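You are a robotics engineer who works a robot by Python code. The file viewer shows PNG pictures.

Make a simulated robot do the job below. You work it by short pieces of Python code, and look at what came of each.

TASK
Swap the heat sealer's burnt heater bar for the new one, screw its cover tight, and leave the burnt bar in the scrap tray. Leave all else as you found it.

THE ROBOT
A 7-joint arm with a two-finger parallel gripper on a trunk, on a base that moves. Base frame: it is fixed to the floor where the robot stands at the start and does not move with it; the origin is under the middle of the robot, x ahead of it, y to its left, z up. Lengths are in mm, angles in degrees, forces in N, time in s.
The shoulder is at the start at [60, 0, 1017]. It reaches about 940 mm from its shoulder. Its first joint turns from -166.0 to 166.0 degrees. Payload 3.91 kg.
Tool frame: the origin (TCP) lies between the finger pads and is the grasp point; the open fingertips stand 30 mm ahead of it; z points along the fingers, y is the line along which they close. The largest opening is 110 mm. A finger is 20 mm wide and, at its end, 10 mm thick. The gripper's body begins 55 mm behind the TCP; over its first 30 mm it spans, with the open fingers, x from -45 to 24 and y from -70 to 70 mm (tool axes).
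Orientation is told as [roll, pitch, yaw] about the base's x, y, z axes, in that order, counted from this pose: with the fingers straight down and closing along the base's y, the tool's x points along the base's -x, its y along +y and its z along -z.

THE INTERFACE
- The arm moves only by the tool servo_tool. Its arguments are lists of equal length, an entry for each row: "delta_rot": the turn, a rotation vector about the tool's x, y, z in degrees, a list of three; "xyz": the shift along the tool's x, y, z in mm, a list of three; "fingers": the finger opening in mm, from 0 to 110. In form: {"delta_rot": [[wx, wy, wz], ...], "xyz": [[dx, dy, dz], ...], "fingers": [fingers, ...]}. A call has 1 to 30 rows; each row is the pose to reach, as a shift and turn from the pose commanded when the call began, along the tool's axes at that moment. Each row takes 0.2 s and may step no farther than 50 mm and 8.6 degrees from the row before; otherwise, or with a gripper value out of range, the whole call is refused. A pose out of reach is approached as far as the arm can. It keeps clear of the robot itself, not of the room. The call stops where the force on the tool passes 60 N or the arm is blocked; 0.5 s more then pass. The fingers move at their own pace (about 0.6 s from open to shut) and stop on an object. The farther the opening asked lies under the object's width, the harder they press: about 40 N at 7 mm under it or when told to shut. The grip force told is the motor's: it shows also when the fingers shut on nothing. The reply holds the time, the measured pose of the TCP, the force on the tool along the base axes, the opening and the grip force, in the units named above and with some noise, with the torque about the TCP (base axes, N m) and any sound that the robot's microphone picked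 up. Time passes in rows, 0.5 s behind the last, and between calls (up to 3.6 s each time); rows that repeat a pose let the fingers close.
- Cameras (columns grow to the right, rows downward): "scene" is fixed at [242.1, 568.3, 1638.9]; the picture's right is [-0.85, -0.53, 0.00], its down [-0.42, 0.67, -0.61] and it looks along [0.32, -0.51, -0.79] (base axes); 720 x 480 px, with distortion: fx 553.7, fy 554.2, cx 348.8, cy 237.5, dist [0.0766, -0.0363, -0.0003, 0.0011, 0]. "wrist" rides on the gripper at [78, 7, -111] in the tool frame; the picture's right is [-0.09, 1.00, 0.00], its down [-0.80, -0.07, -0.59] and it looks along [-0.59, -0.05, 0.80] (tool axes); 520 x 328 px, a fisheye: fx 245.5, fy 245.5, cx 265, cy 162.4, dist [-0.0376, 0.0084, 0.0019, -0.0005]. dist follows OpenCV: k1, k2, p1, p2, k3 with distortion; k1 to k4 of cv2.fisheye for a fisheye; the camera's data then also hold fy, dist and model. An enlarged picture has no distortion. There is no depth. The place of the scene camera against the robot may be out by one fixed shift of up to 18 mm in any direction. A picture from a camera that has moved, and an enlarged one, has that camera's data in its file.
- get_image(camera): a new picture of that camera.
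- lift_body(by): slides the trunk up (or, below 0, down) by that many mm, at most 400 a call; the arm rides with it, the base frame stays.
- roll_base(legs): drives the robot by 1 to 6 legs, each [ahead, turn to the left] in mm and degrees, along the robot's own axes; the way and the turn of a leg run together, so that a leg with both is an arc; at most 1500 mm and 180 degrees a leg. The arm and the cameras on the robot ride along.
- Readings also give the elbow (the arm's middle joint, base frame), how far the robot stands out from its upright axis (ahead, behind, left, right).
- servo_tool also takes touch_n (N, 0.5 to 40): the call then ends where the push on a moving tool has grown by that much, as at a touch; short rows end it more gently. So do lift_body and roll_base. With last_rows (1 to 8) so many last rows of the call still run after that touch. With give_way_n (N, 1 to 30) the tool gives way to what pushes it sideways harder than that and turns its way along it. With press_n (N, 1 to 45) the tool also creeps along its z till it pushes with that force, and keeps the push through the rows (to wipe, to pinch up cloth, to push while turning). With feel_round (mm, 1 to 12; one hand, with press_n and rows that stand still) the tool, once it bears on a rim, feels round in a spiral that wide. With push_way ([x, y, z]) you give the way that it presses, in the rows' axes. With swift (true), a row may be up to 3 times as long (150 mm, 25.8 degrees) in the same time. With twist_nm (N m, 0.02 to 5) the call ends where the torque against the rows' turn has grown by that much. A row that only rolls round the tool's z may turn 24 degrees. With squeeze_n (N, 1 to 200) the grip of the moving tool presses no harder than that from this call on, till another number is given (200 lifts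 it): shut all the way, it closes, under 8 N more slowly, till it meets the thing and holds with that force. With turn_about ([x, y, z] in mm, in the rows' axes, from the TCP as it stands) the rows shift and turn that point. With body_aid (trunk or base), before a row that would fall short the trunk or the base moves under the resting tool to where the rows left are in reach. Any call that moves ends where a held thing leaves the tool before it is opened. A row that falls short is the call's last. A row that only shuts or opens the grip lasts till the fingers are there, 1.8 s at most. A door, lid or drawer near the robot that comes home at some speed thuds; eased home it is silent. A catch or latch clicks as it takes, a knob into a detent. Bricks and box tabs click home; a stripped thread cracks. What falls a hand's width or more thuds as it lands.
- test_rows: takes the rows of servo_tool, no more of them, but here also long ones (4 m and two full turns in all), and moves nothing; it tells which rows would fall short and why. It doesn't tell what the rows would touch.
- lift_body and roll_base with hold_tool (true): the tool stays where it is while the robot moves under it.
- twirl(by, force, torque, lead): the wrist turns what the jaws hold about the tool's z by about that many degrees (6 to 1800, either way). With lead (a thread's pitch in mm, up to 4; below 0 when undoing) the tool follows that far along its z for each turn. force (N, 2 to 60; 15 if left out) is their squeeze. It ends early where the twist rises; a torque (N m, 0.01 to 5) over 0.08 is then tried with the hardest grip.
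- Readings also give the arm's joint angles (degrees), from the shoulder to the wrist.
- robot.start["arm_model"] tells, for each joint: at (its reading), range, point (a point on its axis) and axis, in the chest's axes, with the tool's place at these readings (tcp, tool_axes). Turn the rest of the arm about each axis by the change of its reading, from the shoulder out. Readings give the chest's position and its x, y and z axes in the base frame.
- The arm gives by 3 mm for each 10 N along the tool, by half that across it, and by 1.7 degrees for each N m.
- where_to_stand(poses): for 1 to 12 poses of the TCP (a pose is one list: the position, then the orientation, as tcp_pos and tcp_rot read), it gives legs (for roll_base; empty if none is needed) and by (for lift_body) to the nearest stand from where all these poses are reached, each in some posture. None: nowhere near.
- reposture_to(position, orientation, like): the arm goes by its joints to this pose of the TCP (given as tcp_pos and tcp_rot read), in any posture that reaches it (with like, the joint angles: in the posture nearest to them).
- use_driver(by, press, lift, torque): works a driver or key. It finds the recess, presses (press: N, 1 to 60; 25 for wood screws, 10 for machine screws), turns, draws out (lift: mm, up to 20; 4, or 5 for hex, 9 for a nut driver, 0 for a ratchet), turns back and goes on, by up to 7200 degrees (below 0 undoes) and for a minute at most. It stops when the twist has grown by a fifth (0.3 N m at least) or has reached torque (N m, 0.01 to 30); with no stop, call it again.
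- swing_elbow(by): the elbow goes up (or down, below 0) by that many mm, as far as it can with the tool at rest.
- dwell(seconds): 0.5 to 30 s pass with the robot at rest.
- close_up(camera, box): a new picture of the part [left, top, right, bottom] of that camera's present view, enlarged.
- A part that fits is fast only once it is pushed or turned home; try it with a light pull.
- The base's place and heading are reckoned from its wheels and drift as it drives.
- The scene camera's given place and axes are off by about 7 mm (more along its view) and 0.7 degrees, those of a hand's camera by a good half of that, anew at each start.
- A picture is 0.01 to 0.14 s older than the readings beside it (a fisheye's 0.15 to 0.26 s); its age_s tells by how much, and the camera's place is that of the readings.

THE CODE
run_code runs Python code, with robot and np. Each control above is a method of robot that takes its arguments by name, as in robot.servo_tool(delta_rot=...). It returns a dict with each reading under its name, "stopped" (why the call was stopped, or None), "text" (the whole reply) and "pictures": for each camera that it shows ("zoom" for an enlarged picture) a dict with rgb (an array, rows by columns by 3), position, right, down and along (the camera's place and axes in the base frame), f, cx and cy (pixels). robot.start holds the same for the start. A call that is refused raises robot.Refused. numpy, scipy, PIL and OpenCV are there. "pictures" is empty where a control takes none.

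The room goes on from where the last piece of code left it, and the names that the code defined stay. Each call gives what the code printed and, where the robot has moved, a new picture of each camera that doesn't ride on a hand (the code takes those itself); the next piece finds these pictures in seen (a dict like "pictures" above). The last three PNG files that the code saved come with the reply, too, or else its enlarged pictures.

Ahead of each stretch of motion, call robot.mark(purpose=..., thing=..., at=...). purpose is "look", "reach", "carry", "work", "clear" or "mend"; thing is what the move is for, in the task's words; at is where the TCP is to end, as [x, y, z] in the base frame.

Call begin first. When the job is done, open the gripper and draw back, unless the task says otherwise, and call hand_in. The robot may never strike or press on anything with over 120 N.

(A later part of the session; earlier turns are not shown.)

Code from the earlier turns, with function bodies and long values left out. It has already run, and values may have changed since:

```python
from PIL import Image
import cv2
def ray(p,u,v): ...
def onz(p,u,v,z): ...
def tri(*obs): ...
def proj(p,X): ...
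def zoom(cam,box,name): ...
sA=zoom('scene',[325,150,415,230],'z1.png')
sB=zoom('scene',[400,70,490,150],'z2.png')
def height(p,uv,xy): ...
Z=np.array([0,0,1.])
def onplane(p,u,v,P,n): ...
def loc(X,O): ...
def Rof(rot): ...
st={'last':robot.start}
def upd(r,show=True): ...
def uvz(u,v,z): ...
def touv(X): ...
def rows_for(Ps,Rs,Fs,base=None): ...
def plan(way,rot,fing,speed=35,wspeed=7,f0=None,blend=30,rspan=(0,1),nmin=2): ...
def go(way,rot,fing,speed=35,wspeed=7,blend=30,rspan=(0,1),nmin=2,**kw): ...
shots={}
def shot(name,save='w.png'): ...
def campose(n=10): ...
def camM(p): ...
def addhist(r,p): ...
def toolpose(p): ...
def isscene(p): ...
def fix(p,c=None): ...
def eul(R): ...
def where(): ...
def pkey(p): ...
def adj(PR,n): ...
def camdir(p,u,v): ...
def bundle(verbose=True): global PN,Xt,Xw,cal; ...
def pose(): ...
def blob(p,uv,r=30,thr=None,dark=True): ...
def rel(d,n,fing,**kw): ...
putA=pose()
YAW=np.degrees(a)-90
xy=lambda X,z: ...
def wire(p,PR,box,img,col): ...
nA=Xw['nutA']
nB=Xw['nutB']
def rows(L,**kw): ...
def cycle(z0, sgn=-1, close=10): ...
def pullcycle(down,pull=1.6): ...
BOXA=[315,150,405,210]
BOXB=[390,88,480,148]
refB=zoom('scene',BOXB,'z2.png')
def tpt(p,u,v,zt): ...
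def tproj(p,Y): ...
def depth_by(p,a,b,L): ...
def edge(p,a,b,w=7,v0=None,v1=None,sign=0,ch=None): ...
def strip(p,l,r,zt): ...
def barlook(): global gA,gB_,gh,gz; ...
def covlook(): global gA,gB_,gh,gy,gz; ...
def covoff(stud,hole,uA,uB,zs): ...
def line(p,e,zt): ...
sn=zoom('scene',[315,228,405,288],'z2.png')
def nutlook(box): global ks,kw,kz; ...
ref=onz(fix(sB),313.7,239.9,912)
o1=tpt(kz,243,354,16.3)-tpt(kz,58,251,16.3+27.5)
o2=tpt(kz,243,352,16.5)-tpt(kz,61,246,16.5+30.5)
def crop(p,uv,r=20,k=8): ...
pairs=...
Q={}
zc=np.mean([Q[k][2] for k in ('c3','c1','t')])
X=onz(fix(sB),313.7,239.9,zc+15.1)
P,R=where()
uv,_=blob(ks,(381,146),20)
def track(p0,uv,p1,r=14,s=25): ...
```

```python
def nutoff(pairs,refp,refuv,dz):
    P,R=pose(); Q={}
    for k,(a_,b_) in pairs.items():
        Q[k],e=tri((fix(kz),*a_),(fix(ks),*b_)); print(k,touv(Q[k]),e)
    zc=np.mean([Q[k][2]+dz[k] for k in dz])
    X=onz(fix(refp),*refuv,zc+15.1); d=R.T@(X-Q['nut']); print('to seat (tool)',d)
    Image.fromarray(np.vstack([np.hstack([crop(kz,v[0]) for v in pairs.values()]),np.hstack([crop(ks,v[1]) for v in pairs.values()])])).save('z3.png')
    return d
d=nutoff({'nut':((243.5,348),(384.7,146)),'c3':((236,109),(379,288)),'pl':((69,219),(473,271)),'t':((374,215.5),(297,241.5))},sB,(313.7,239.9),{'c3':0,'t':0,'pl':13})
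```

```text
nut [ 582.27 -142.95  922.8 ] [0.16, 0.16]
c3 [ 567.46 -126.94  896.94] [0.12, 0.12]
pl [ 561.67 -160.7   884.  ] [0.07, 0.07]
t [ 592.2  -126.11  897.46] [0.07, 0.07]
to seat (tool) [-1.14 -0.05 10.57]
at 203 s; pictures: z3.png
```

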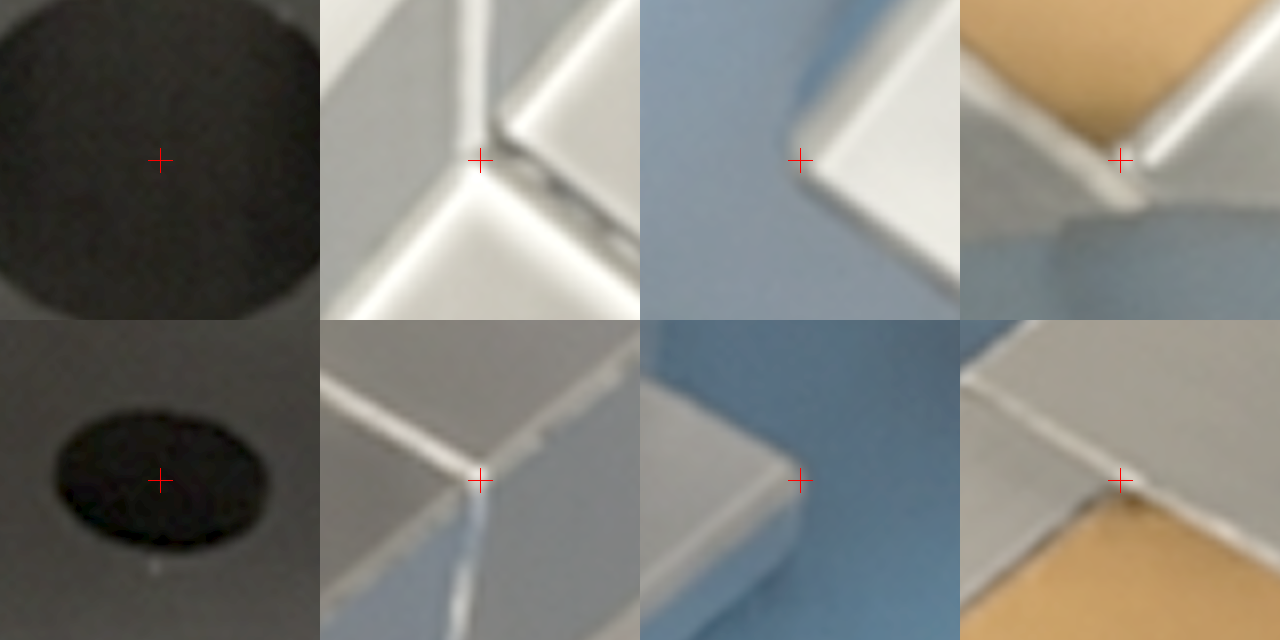

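```python
r=rows([([-.7,0,z],0,10) for z in (1,2,3,4,5,6,7,8,8.7)],touch_n=6); P,R=where()
k0=kz; nutlook(BOXB)
uv,_=blob(ks,(380,163),20); print(uv, proj(fix(ks),[ref+Z*k for k in (0,4,5,6,7)]))
print([track(k0,p,kz) for p in [(236,109),(69,219)]])
```

```text
t 205.6 pos [552.4, -238.7, 934.5] rot [-0.2, 0.1, -54.4] F [0.1, -0.6, -0.1] T [0.01, 0.05, -0.02] open 25.6 grip 40.6 stop stopped in row 9: the force on the tool changed by as much as was asked; the commanded pose now lies on the row's line, as far along as the tool got {}
tcp [ 552.05 -238.15  935.6 ] uv [ 583.78 -143.8   935.6 ] rot [ -0.14   0.09 -54.45]
[380.31 163.69] [[378.05 176.7 ]
 [380.2  163.91]
 [380.73 160.7 ]
 [381.27 157.48]
 [381.81 154.26]]
[(array([234.38, 118.01], dtype=float32), 0.9647183418273926), (array([ 61.58, 230.37], dtype=float32), 0.9856926798820496)]
at 206 s; pictures: scene, z1.png, z2.png
```

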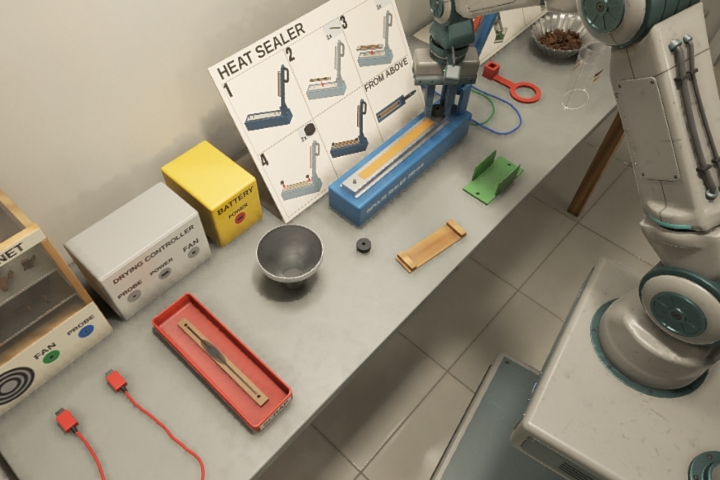

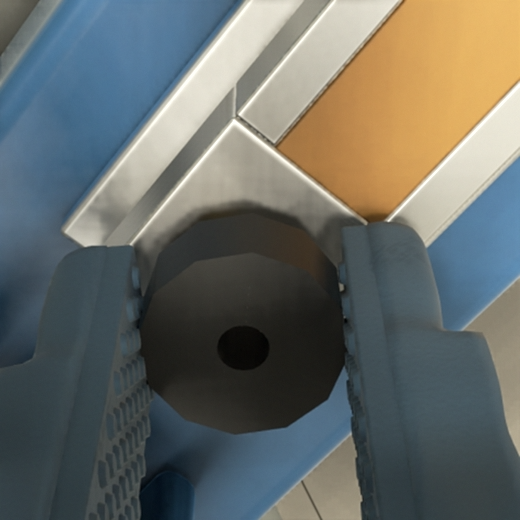

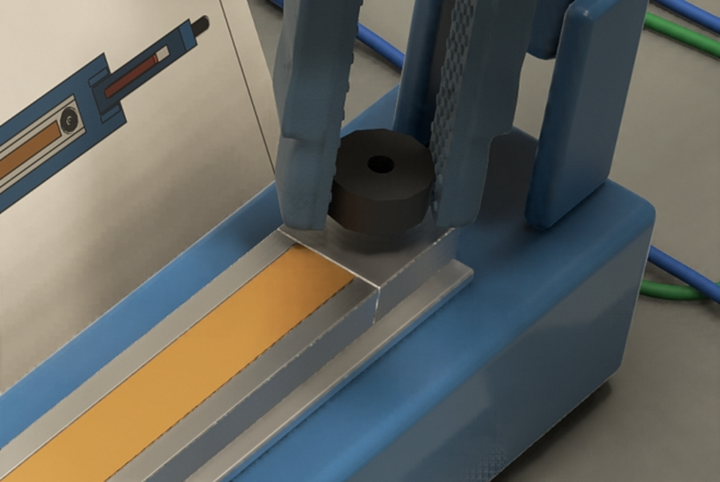

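```python
robot.mark(purpose='work',thing='rear thumb nut of the cover',at=list(xy(nB,930.5)))
L=[([0,0,1.2],0,10)]+[([0,0,1.2+a/360],a,10) for a in (10,28,50,72,90)]
r=rows(L); turned=90
def nutheight(box,ref,guess):
    s=zoom('scene',box,'z2.png'); p0,p1=proj(fix(s),[ref,ref+Z]); e=p1-p0
    uv,n=blob(s,p0+e*guess,20); h=np.dot(uv-p0,e)/np.dot(e,e); print('turned',turned,'height',round(h,2),'side px',round(float(np.linalg.norm(uv-p0-h*e)),2),n); return h
nutheight(BOXB,ref,3.8)
if not r['stopped'] and abs(r['wrist_torque'][2])<.15:
    L=cycle(0,1); L+=[L[-1]]+cycle(.25,1)
    r=rows(L); turned+=180; nutheight(BOXB,ref,3.3)
where(); kz=zoom('wrist',[215,75,315,175],'z1.png')
```

```text
t 207.2 pos [552.6, -238.7, 934.3] rot [-0.1, -0.1, -144.6] F [2.0, -1.5, 3.5] T [0.08, -0.02, 0.02] open 25.6 grip 40.4 stop None {}
turned 90 height 6.7 side px 3.94 402
t 214.2 pos [551.6, -236.9, 932.8] rot [-0.1, -0.2, -144.4] F [1.4, 0.9, -2.0] T [-0.01, -0.01, -0.03] open 25.6 grip 40.2 stop None {}
turned 270 height 4.43 side px 2.39 403
tcp [ 551.45 -237.01  932.81] uv [ 583.   -142.78  932.81] rot [  -0.11   -0.14 -144.39]
at 214 s; pictures: scene, z2.png, z1.png
```

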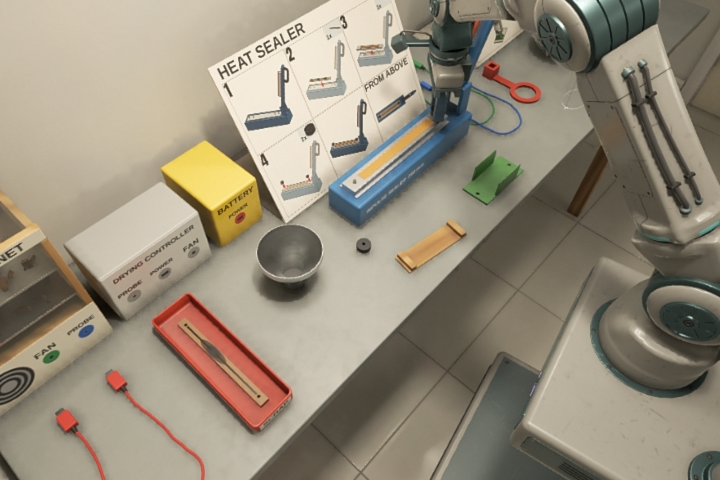

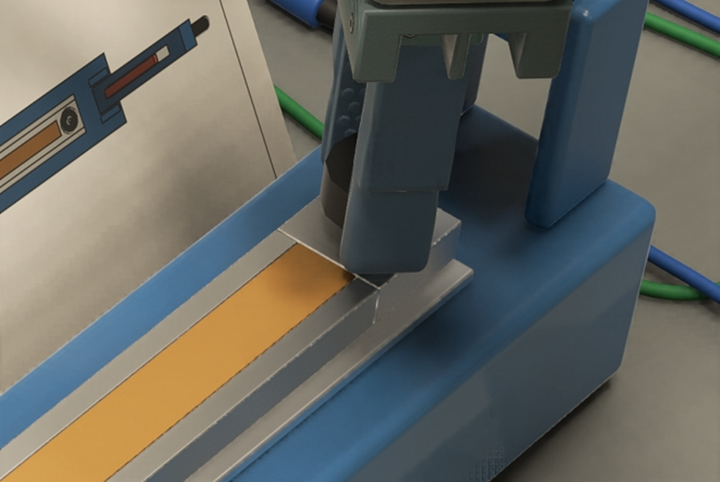

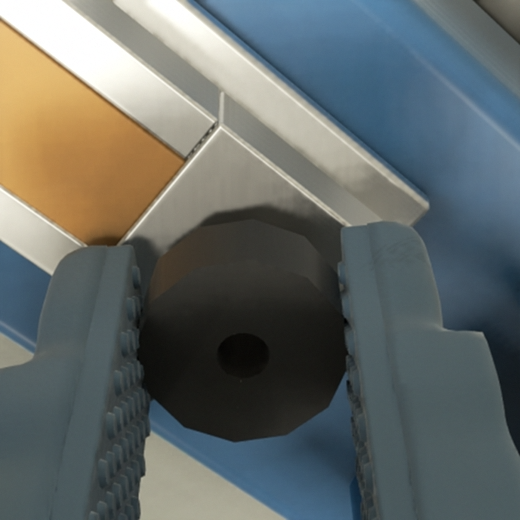

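```python
def back(a0,z): return [([0,0,z],a0,35)]+[([0,0,z],a0-a,35) for a in (21,45,69,90,90)]+[([0,0,z],a0-90,10)]
def fwd(a0,z): return [([0,0,z+a/360],a0+a,10) for a in (21,45,69,90,90)]
r=rows(back(0,0)+fwd(-90,0)+back(0,.25)); turned+=90
h=nutheight(BOXB,ref,4.07-turned/360)
while h<3.7 and h>0.9 and turned<1500 and not r['stopped'] and np.linalg.norm(r['force'])<8:
    r=rows(fwd(0,0)+back(90,.25)+fwd(0,.25)+back(90,.5)); turned+=180
    h0=h; h=nutheight(BOXB,ref,h-.5)
    if h0-h<.25: break
where(); kz=zoom('wrist',[215,75,315,175],'z1.png')
```

```text
t 219.9 pos [551.1, -236.5, 933.1] rot [0.0, 0.0, -54.2] F [0.5, -0.2, 0.4] T [0.02, -0.03, 0.0] open 25.6 grip 40.8 stop None {}
turned 360 height 3.04 side px 0.23 408
t 226.0 pos [550.4, -238.2, 930.9] rot [0.0, -0.1, -54.6] F [3.2, 0.7, 0.1] T [0.0, -0.03, 0.04] open 25.6 grip 40.0 stop None {}
turned 540 height 2.55 side px 0.17 406
t 232.0 pos [550.2, -237.7, 931.0] rot [-0.2, 0.0, -54.3] F [-0.3, 0.7, 0.2] T [-0.05, -0.04, 0.02] open 25.5 grip 39.9 stop None {}
turned 720 height 2.01 side px 0.23 407
t 238.1 pos [550.3, -238.0, 931.0] rot [0.0, -0.4, -54.3] F [1.9, 0.6, 0.6] T [0.07, -0.01, 0.04] open 25.5 grip 39.4 stop None {}
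turned 900 height 1.53 side px 0.13 414
t 244.2 pos [550.3, -238.0, 930.4] rot [0.0, -0.3, -54.3] F [0.6, -0.5, -0.2] T [0.0, 0.0, 0.02] open 25.5 grip 40.3 stop None {}
turned 1080 height 1.03 side px 0.15 407
t 250.3 pos [550.7, -237.4, 930.9] rot [0.0, 0.1, -54.1] F [1.8, 1.0, -0.2] T [0.01, -0.01, 0.02] open 25.7 grip 40.2 stop None {}
turned 1260 height 0.53 side px 0.05 410
tcp [ 550.81 -237.11  930.69] uv [ 582.39 -142.98  930.69] rot [  0.03   0.13 -54.16]
at 250 s; pictures: scene, z2.png, z1.png
```

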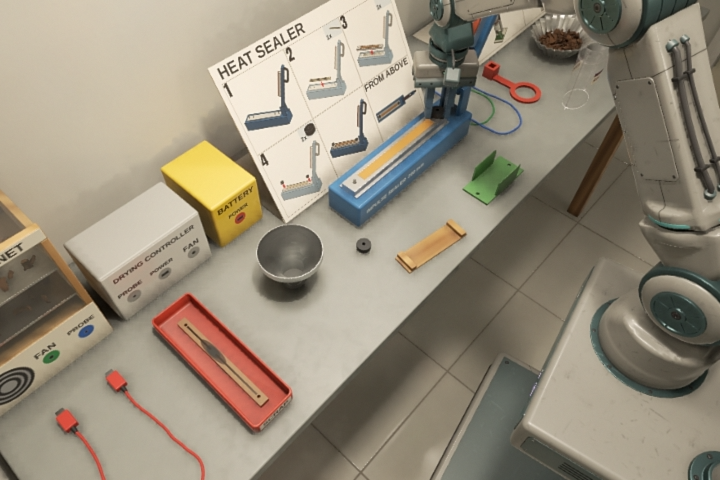

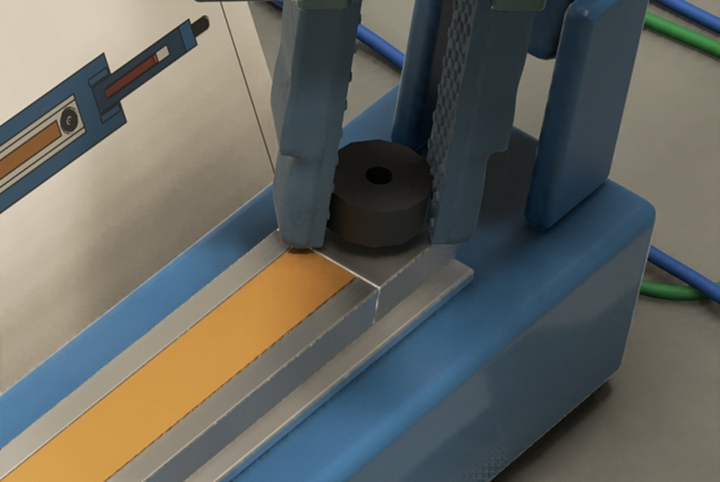

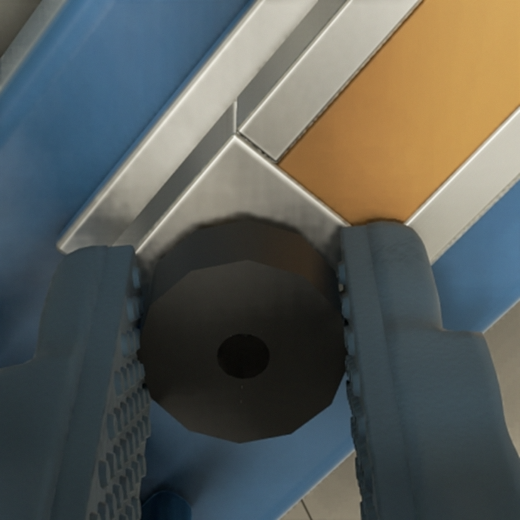

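```python
r=rows([([0,0,a/360],a,10) for a in (15,34,53,72,90)],twist_nm=0.3); turned+=90
if not r['stopped']:
    r=rows(back(0,0)); nutheight(BOXB,ref,.3)
    y0=r['tcp_rot'][2]
    r=rows([([0,0,a/360],a,10) for a in np.arange(6,91,6)],twist_nm=0.3); print(r['text']); turned+=y0-r['tcp_rot'][2]
print(turned); where(); kz=zoom('wrist',[215,75,315,175],'z1.png')
```

```text
t 251.7 pos [551.1, -237.5, 930.7] rot [0.1, 0.2, -144.4] F [1.6, 1.7, 1.5] T [-0.11, -0.03, 0.03] open 25.7 grip 40.0 stop None {}
t 254.0 pos [550.3, -238.1, 929.7] rot [0.0, 0.0, -54.3] F [-0.4, -0.2, 0.1] T [0.02, 0.01, 0.01] open 25.7 grip 39.7 stop None {}
turned 1350 height 0.27 side px 0.02 407
t 257.4 pos [551.5, -237.4, 930.1] rot [-0.1, -0.1, -144.5] F [4.2, -0.9, 3.0] T [0.02, 0.07, 0.06] open 25.7 grip 40.2 stop None {}
time_s: 257.4
tcp_pos: [551.5, -237.4, 930.1]
tcp_rot: [-0.1, -0.1, -144.5]
force: [4.2, -0.9, 3.0]
wrist_torque: [0.02, 0.07, 0.06]
opening: 25.7
grip_force: 40.2
joint angles: [2.4, 37.9, -34.0, 92.8, 24.2, 56.9, 100.3]
elbow: [317.4, -33.8, 1298.2]
joints allow a turn about the tool's z of: [100.0, -330.0]
trunk travel left (down, up): [-462.0, 148.0]
robot x, y, heading: [-2.6, -0.4, -0.1]
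stands out: [645.0, 250.0, 258.0, 298.0]
chest position: [1.8, -0.7, 1018.2]
chest axes: [[1.0, 0.0, -0.0003], [0.0, 1.0, 0.0], [0.0003, 0.0, 1.0]]
1440.2
tcp [ 551.88 -237.48  930.71] uv [ 583.5  -143.17  930.71] rot [  -0.06   -0.06 -144.47]
at 257 s; pictures: scene, z2.png, z1.png
```

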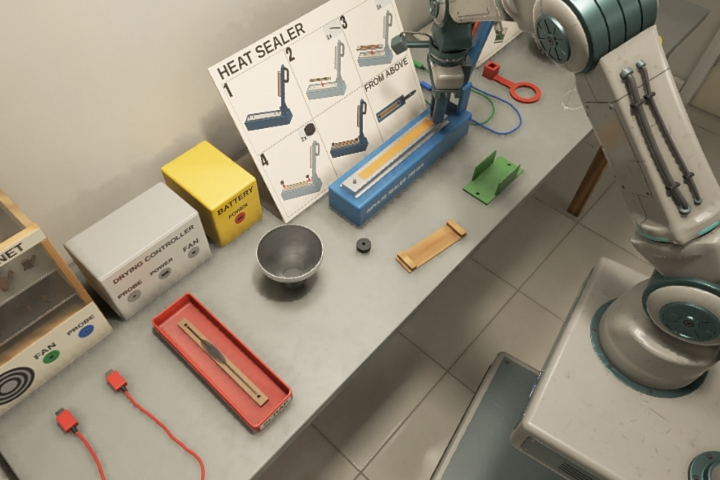

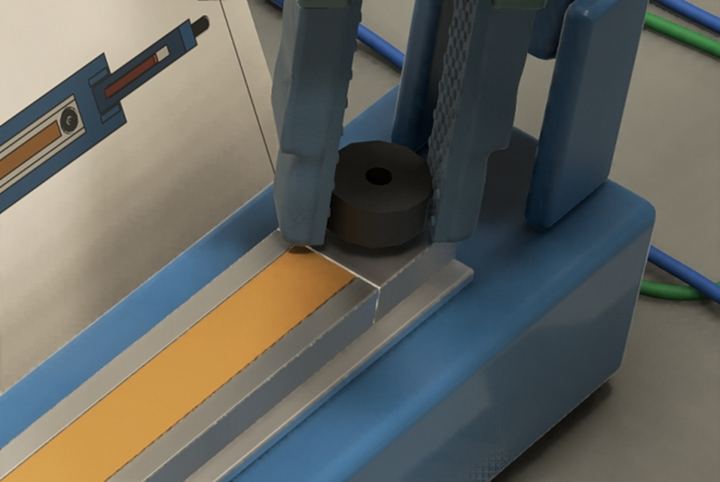

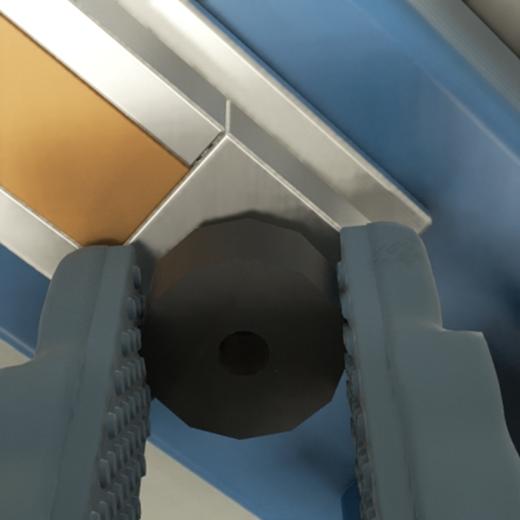

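```python
r=rows(back(0,0)); nutheight(BOXB,ref,0)
k0=zoom('wrist',[215,75,315,175],'z3.png')
y0=r['tcp_rot'][2]
r=rows([([0,0,0],a,10) for a in np.arange(3,91,3)],twist_nm=0.45); print(r['text']); turned+=y0-r['tcp_rot'][2]
print(turned); where(); kz=zoom('wrist',[215,75,315,175],'z1.png'); nutheight(BOXB,ref,0)
```

```text
t 259.8 pos [551.1, -236.8, 928.5] rot [0.0, -0.1, -54.4] F [1.9, 1.3, 0.5] T [-0.01, -0.04, -0.01] open 25.7 grip 40.0 stop None {}
turned 1440.2 height 0.02 side px 0.03 407
t 266.3 pos [550.5, -237.3, 929.7] rot [0.0, 0.1, -106.6] F [-0.3, 2.0, 2.4] T [0.29, 0.03, -0.13] open 24.3 grip 40.6 stop stopped in row 19: the torque grew by the amount asked; the commanded pose is now the measured one {}
time_s: 266.3
tcp_pos: [550.5, -237.3, 929.7]
tcp_rot: [0.0, 0.1, -106.6]
force: [-0.3, 2.0, 2.4]
wrist_torque: [0.29, 0.03, -0.13]
opening: 24.3
grip_force: 40.6
joint angles: [8.3, 35.9, -25.1, 92.9, 17.8, 55.1, 67.1]
elbow: [304.3, -51.7, 1307.0]
joints allow a turn about the tool's z of: [130.0, -300.0]
trunk travel left (down, up): [-462.0, 148.0]
robot x, y, heading: [-2.6, -0.4, -0.1]
stands out: [612.0, 250.0, 258.0, 296.0]
chest position: [1.6, -0.6, 1018.2]
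chest axes: [[1.0, -0.0003, -0.0001], [0.0003, 1.0, -0.0001], [0.0001, 0.0001, 1.0]]
stopped in row 19: the torque grew by the amount asked; the commanded pose is now the measured one
1492.4
tcp [ 550.78 -237.43  930.02] uv [ 582.41 -143.3   930.02] rot [  -0.01    0.07 -106.59]
turned 1492.4 height 1.87 side px 3.34 892
at 266 s; pictures: scene, z3.png, z1.png, z2.png
```

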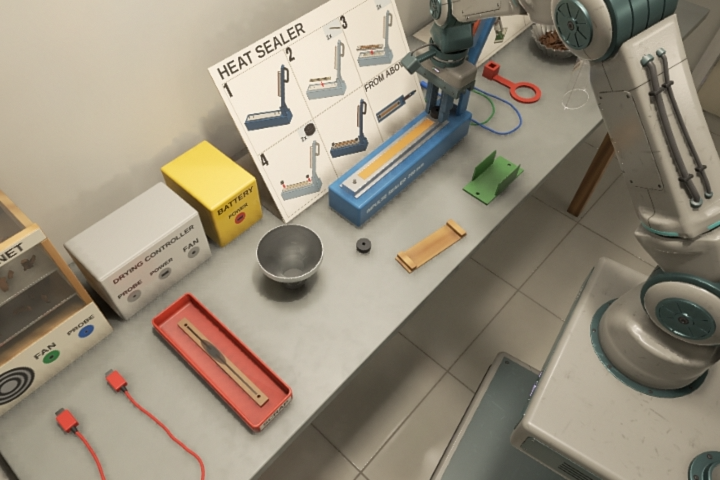

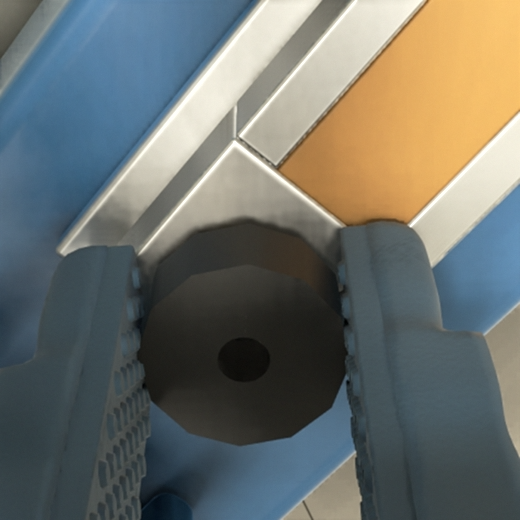

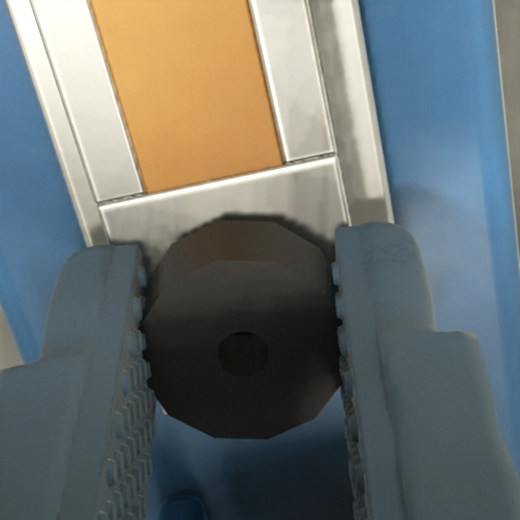

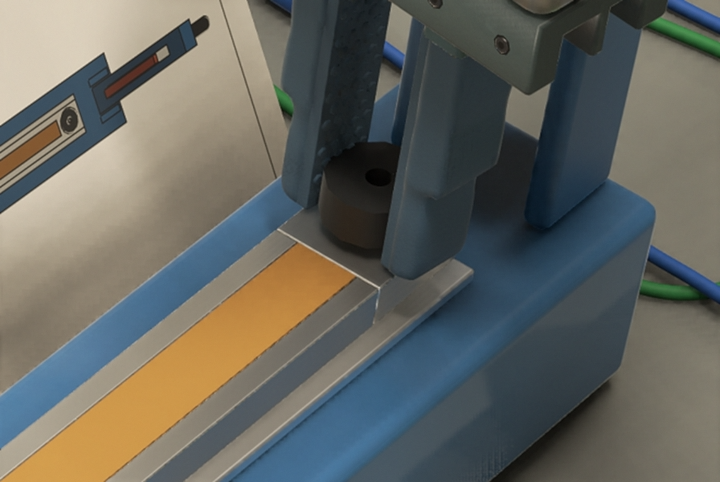

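```python
def warp_to(src,dst):
    k=dst['f']/src['f']; M=np.array([[k,0,dst['cx']-k*src['cx']],[0,k,dst['cy']-k*src['cy']]])
    q=dict(dst); q['rgb']=cv2.warpAffine(src['rgb'],M,(720,482),flags=cv2.INTER_CUBIC); return q
now=zoom('scene',BOXB,'now.jpg'); o=warp_to(sB,now)
def bright(p):
    q=dict(p); q['rgb']=np.clip(p['rgb'].astype(float)*2.2,0,255).astype(np.uint8); return q
Image.fromarray(np.hstack([crop(bright(o),(376,195),65,5),crop(bright(now),(376,195),65,5)])).save('z1.png')
Image.fromarray(np.hstack([crop(bright(k0),(243,340),125,3),crop(bright(kz),(243,340),125,3)])).save('z2.png')
```

```text
at 266 s; pictures: z1.png, z2.png
```

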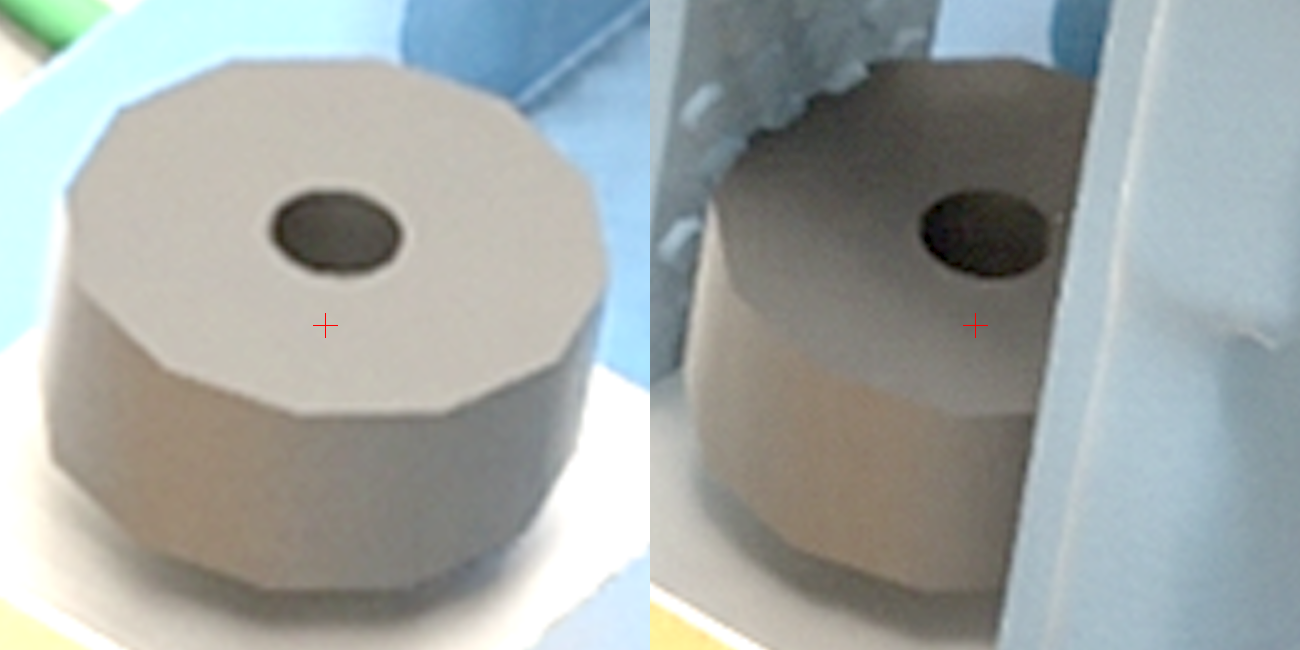

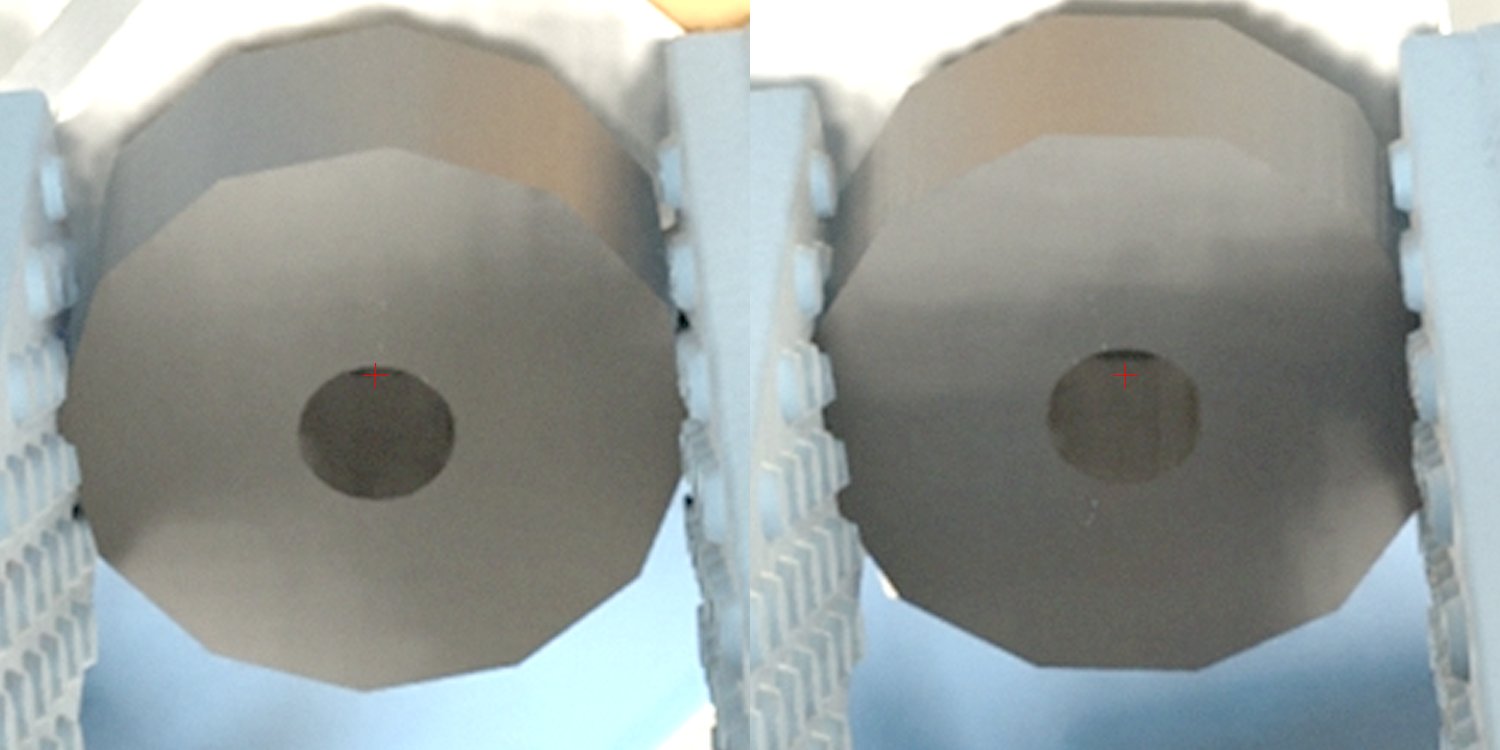

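```python
y0=st['last']['tcp_rot'][2]
r=rows([([0,0,0],a,10) for a in np.arange(1.5,24.1,1.5)],twist_nm=0.6); print(y0-r['tcp_rot'][2]); print(r['text'])
where(); k1=zoom('wrist',[215,75,315,175],'k1.jpg'); now2=zoom('scene',BOXB,'z3.png')
Image.fromarray(np.hstack([crop(bright(now),(376,195),65,5),crop(bright(now2),(376,195),65,5)])).save('z1.png')
Image.fromarray(np.hstack([crop(bright(kz),(243,340),125,3),crop(bright(k1),(243,340),125,3)])).save('z2.png')
```

```text
t 268.8 pos [550.6, -237.3, 929.7] rot [0.0, 0.1, -113.8] F [-0.4, 0.5, -0.6] T [0.17, 0.32, -0.19] open 24.0 grip 40.1 stop stopped in row 7: the torque grew by the amount asked; the commanded pose is now the measured one {}
7.200000000000003
time_s: 268.8
tcp_pos: [550.6, -237.3, 929.7]
tcp_rot: [0.0, 0.1, -113.8]
force: [-0.4, 0.5, -0.6]
wrist_torque: [0.17, 0.32, -0.19]
opening: 24.0
grip_force: 40.1
joint angles: [7.2, 36.3, -26.8, 92.8, 19.0, 55.5, 73.4]
elbow: [309.1, -49.1, 1303.9]
joints allow a turn about the tool's z of: [130.0, -300.0]
trunk travel left (down, up): [-462.0, 148.0]
robot x, y, heading: [-2.6, -0.4, -0.1]
stands out: [612.0, 250.0, 258.0, 296.0]
chest position: [1.6, -0.7, 1018.3]
chest axes: [[1.0, -0.0001, -0.0001], [0.0001, 1.0, -0.0001], [0.0001, 0.0001, 1.0]]
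stopped in row 7: the torque grew by the amount asked; the commanded pose is now the measured one
tcp [ 550.6  -237.74  929.53] uv [ 582.28 -143.63  929.53] rot [  -0.07    0.07 -113.76]
at 269 s; pictures: scene, z3.png, z1.png, z2.png
```

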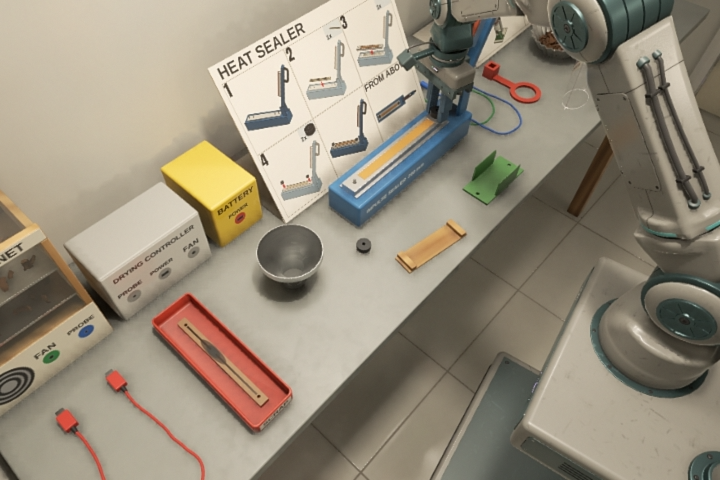

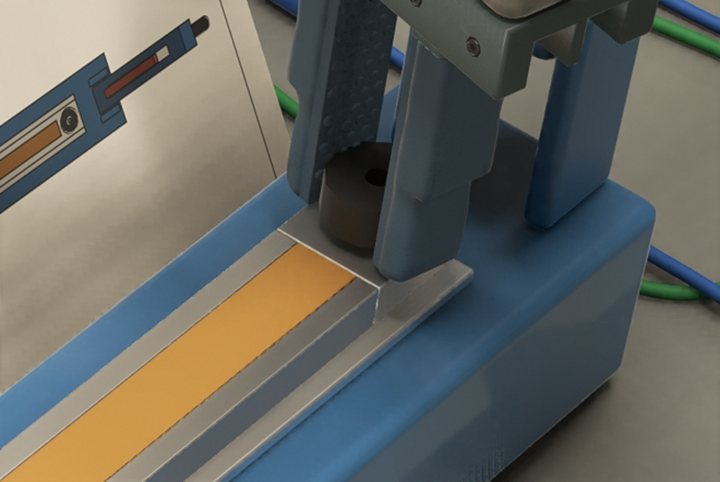

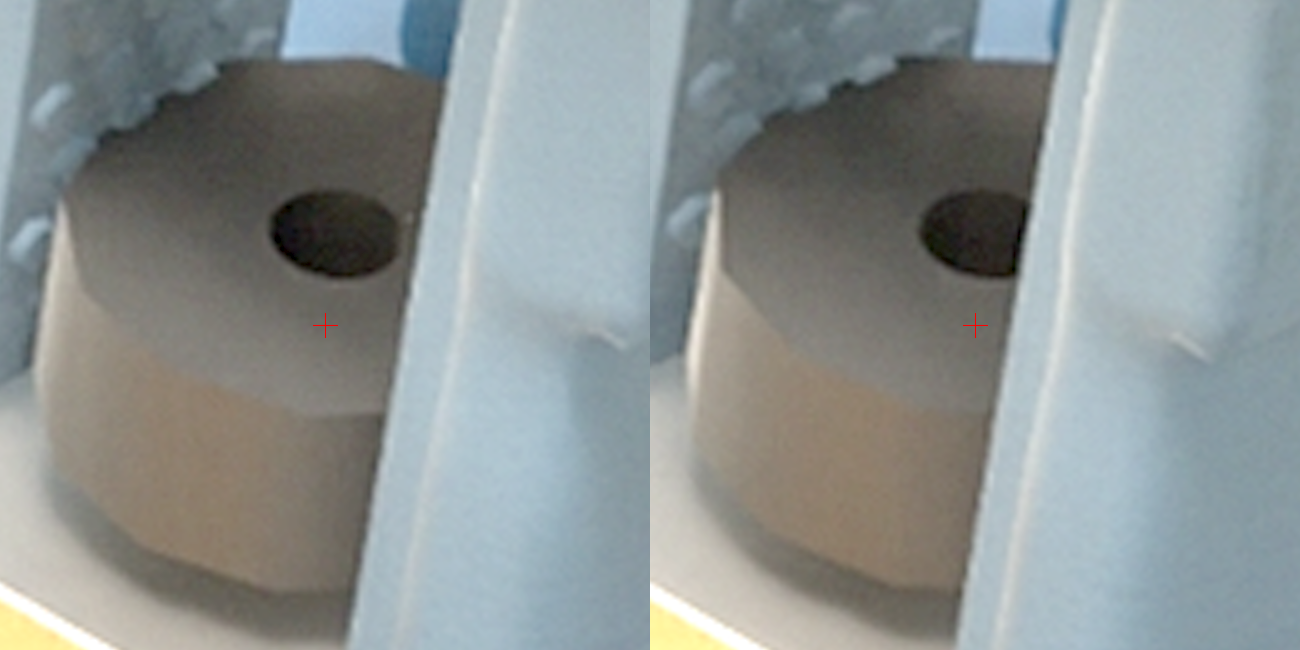

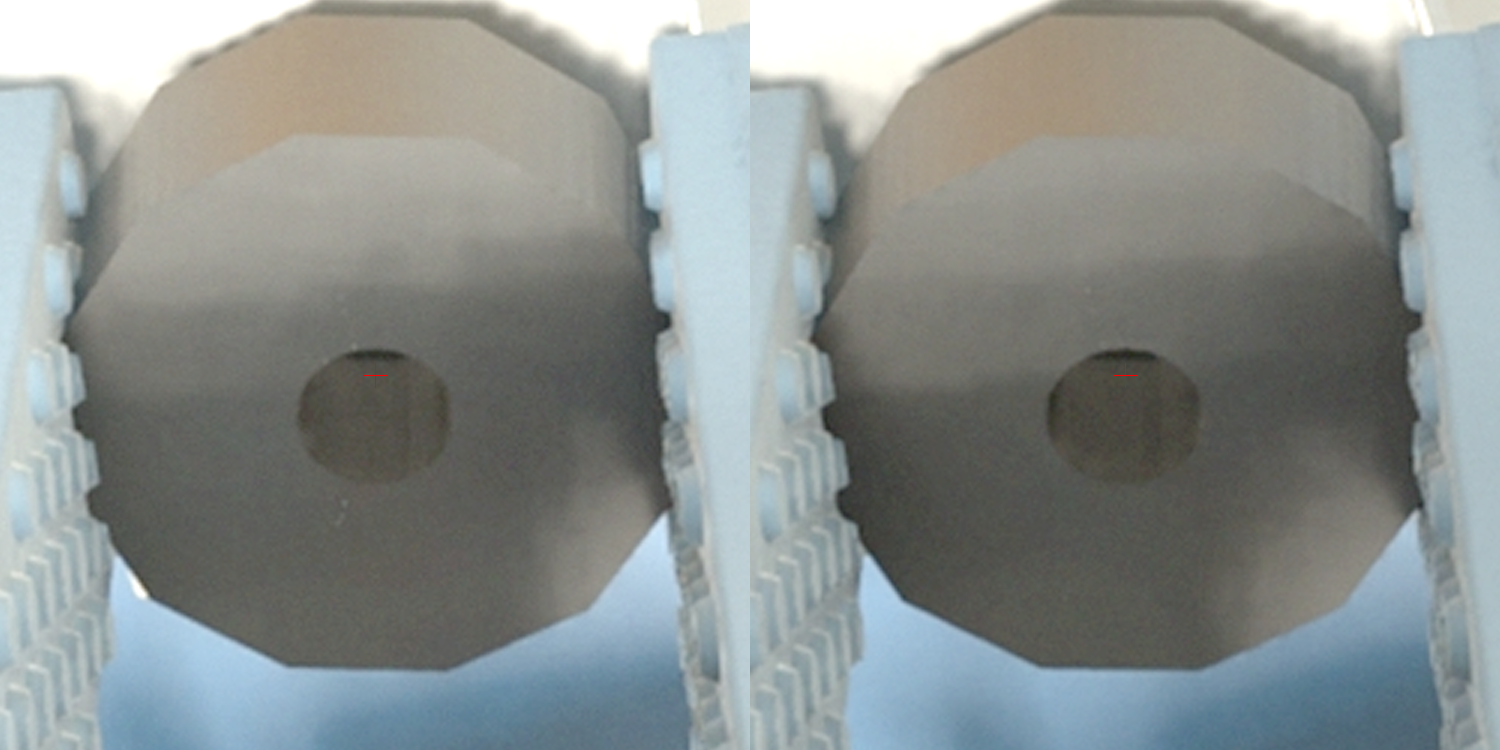

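```python
c=onz(fix(sn),390,127.5,835)
angs=[np.degrees(np.arctan2(*(onz(fix(sn),*uv,835)-c)[1::-1]))%30 for uv in [(394,80),(450,134),(330,122),(386,178)]]; print(angs)
fl=np.mean(angs)+15; yawA=-95+((fl-90+95+15)%30-15); print(yawA)
pA=(c+putA[0])/2
P,R=pose()
robot.mark(purpose='clear',thing='rear thumb nut of the cover',at=list(P))
r=rows([([0,0,0],0,40)])
robot.mark(purpose='reach',thing='front thumb nut of the cover',at=list(xy(pA,853)))
go([xy(P,968),xy(pA,955),xy(pA,872)],[0,0,yawA],40,speed=35,blend=22,rspan=(0.1,0.75))
where()
m1z=zoom('wrist',[215,75,315,175],'z1.png')
nutheight(BOXB,ref,0)
```

```text
[np.float64(28.543071532837523), np.float64(25.86139756813705), np.float64(27.03038156159963), np.float64(28.773083431545032)]
-107.44801647647019
t 269.4 pos [550.7, -237.4, 929.6] rot [-0.1, 0.2, -113.3] F [-0.3, 0.2, -0.1] T [0.02, 0.03, 0.04] open 39.9 grip 0.1 stop None {}
t 272.9 pos [527.0, 63.0, 872.1] rot [0.0, -0.1, -107.7] F [-0.1, -0.5, 0.2] T [0.0, -0.01, 0.0] open 39.9 grip 0.1 stop None {}
tcp [526.64  63.88 871.63] uv [508.88 149.9  871.63] rot [  -0.01   -0.11 -107.73]
turned 1492.4 height -1.17 side px 3.92 754
at 273 s; pictures: scene, z1.png, z2.png
```

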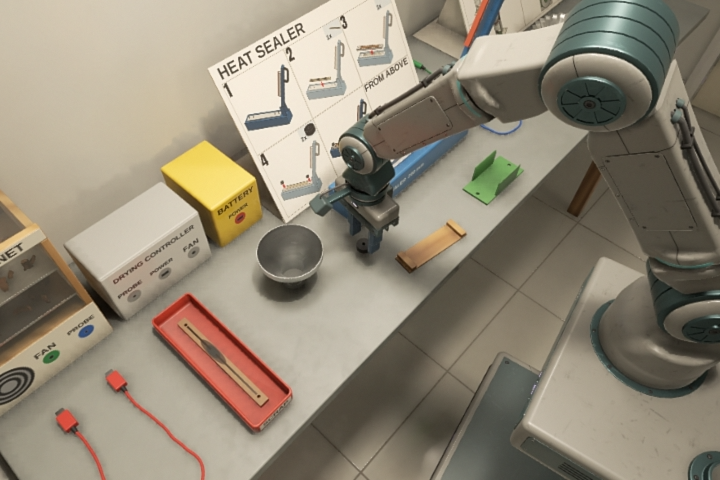

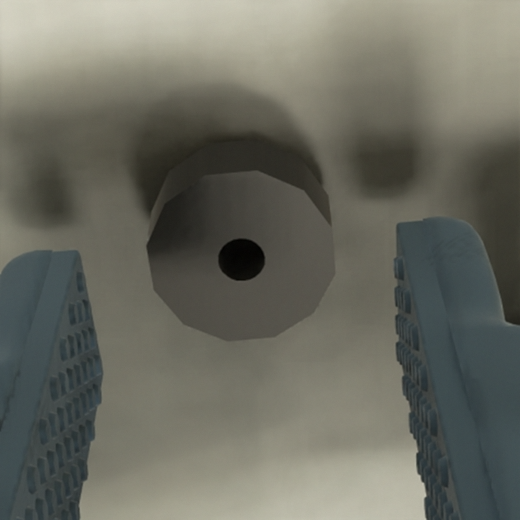

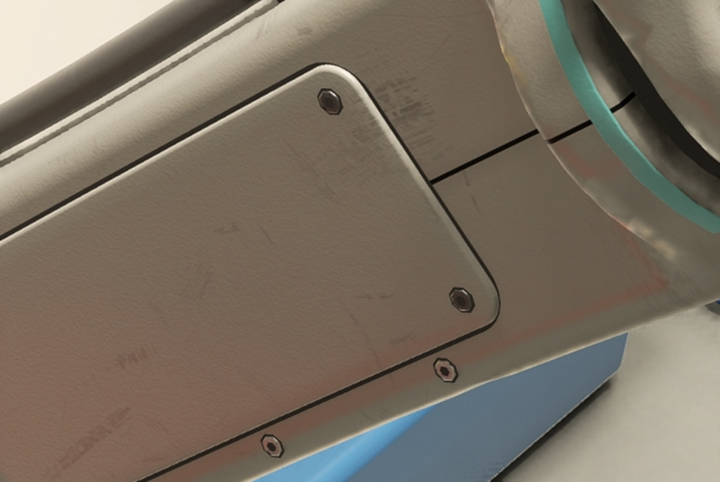

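```python
cs=onz(fix(sA),293,466,822); print(touv(cs),touv(onz(fix(sA),297,352,880)))
h=tpt(m1z,241.5,259.5,36.7); print(h)
P,R=pose(); tgt=P+R@np.array([h[0],h[1],18.3])
for y in (-107.7,-114.6): print(y,Rof([0,0,y]).T@(cs-tgt))
print('finger outer', tpt(shots['b1'],682/2,378/2,-30), [onplane(fix(shots['b1']),*uv,toolpose(shots['b1'])[0]+toolpose(shots['b1'])[1]@[11,0,0],toolpose(shots['b1'])[1][:,0])@toolpose(shots['b1'])[1]-toolpose(shots['b1'])[0]@toolpose(shots['b1'])[1] for uv in [(341,189),(322,137),(329,157)]])
```

```text
[545.62 123.14 822.  ] [543.8  124.99 880.  ]
[ 2.98 -0.17 36.7 ]
-107.7 [-24.19  40.36  31.32]
-114.6 [-19.17  42.97  31.32]
finger outer [ -0.44  37.7  -30.  ] [array([ 11.  ,  33.44, -41.88]), array([11.  , 33.4 , -1.02]), array([ 11.  ,  33.13, -19.51])]
at 273 s; pictures: none, as the robot has not moved
```

```python
go([tgt],[0,0,-114.6],37,speed=9)
where()
r=rows([([0,0,0],0,10)]*3); P,R=where()
m3z=zoom('wrist',[215,75,315,175],'z3.png')
assert 22<r['opening']<28
uvn,n=blob(m3z,(243,350),36); hn=tpt(m3z,*uvn,P[2]-835); print(uvn,n,hn)
assert np.linalg.norm(hn[:2])<2
robot.mark(purpose='carry',thing='front thumb nut of the cover',at=list(xy(nA,934)))
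tA=nA-Rof([0,0,YAW+45])@np.array([hn[0],hn[1],0])
go([xy(P,965),xy(tA,965),xy(tA,942)],[0,0,YAW+45],10,speed=30,wspeed=8,blend=25,rspan=(0.2,0.92))
where(); print(st['last']['joint angles'])
nutlook(BOXA)
```

```text
t 273.9 pos [526.5, 67.9, 853.8] rot [0.1, -0.1, -114.5] F [0.5, 0.9, -0.2] T [0.0, 0.0, -0.03] open 37.0 grip 0.0 stop None {}
tcp [526.93  68.49 854.06] uv [508.4  154.49 854.06] rot [   0.08   -0.13 -114.47]
t 274.9 pos [526.6, 67.9, 853.8] rot [0.1, -0.1, -114.5] F [0.1, 0.3, 0.3] T [0.0, 0.01, 0.03] open 24.1 grip 40.1 stop None {}
tcp [527.03  68.43 854.06] uv [508.52 154.45 854.06] rot [   0.08   -0.13 -114.46]
[244.8  366.69] 1718 [-3.31 -0.2  19.06]
Traceback (most recent call last):
  File "code66", line 8, in <module>
    assert np.linalg.norm(hn[:2])<2
           ^^^^^^^^^^^^^^^^^^^^^^^^
AssertionError
at 275 s; pictures: scene, z3.png
```

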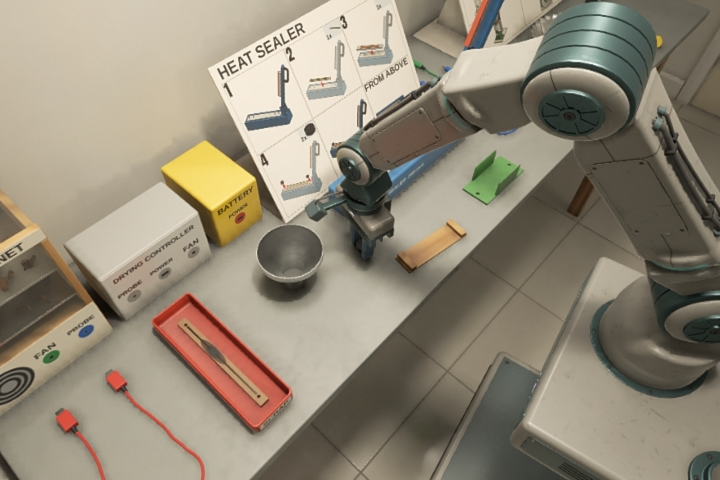

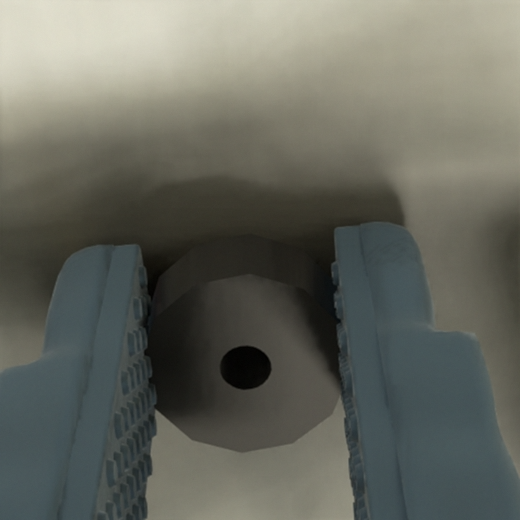

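```python
robot.mark(purpose='carry',thing='front thumb nut of the cover',at=list(xy(nA,935)))
tA=nA-Rof([0,0,YAW+45])@np.array([-3.0,0,0])
P,R=pose()
go([xy(P,966),xy(tA,966),xy(tA,943)],[0,0,YAW+45],10,speed=30,wspeed=8,blend=25,rspan=(0.2,0.92))
where(); print(st['last']['joint angles'])
nutlook(BOXA)
print(proj(fix(kz),[Xw[k] for k in ('covA1','covA2','plA1')]),proj(fix(ks),[Xw[k] for k in ('covA1','covA2','plA1')]))
```

```text
t 278.2 pos [588.3, 0.7, 940.2] rot [0.1, 0.1, -54.6] F [0.5, 0.7, -0.4] T [-0.01, -0.06, -0.02] open 24.1 grip 40.1 stop None {}
tcp [588.63   0.92 940.69] uv [580.41  98.03 940.69] rot [  0.15   0.08 -54.58]
[-9.1, 31.1, -12.4, 96.2, 8.2, 53.5, 48.2]
[[237.28 119.58]
 [406.37 253.3 ]
 [205.89  61.7 ]] [[315.62 333.64]
 [212.36 262.89]
 [334.26 384.59]]
at 278 s; pictures: scene, z1.png, z2.png
```

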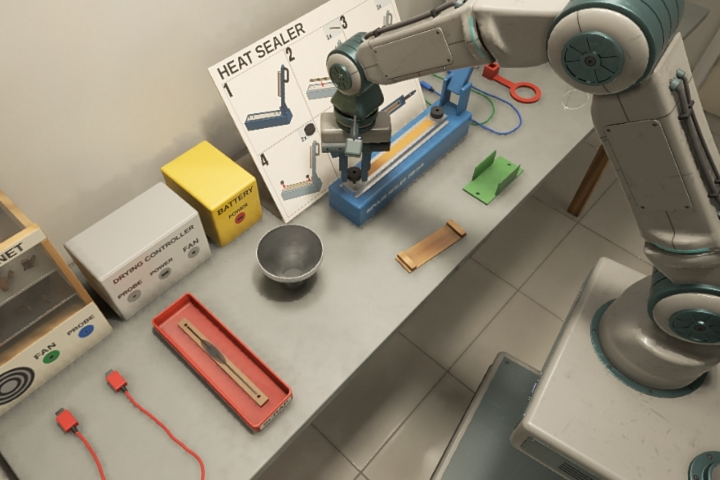

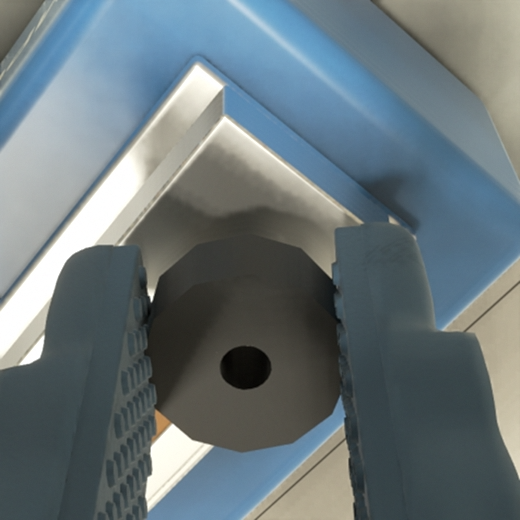

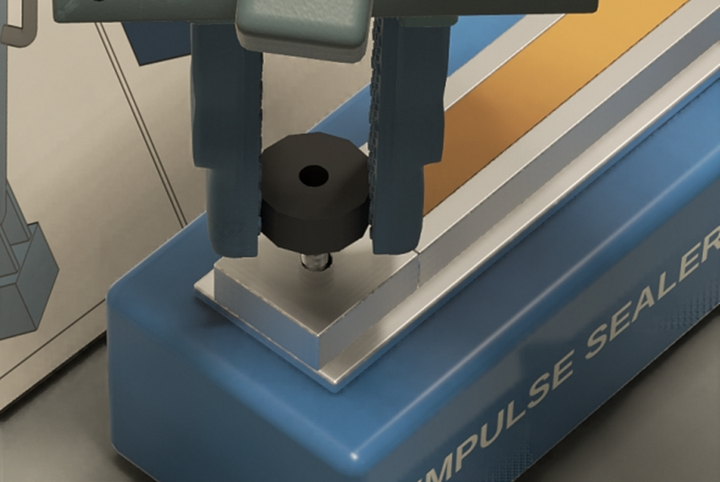

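```python
uv,_=blob(ks,(314,176),22); uvn,_=blob(kz,(245,367),36); print(uv,uvn)
d=nutoff({'nut':(tuple(uvn),tuple(uv)),'c1':((224.5,115),(318.5,335)),'pl':((197.5,60),(335.5,386))},sA,(265.8,157.1),{'c1':0,'pl':13})
nutheight(BOXB,ref,0)
```

```text
[313.33 175.62] [245.17 367.02]
nut [582.21  97.49 924.81] [0.41, 0.41]
c1 [565.83 113.04 897.56] [0.51, 0.51]
pl [560.86 112.67 883.91] [0.45, 0.45]
to seat (tool) [-1.37 -0.27 12.48]
turned 1492.4 height -0.04 side px 0.12 391
at 278 s; pictures: z3.png, z2.png
```

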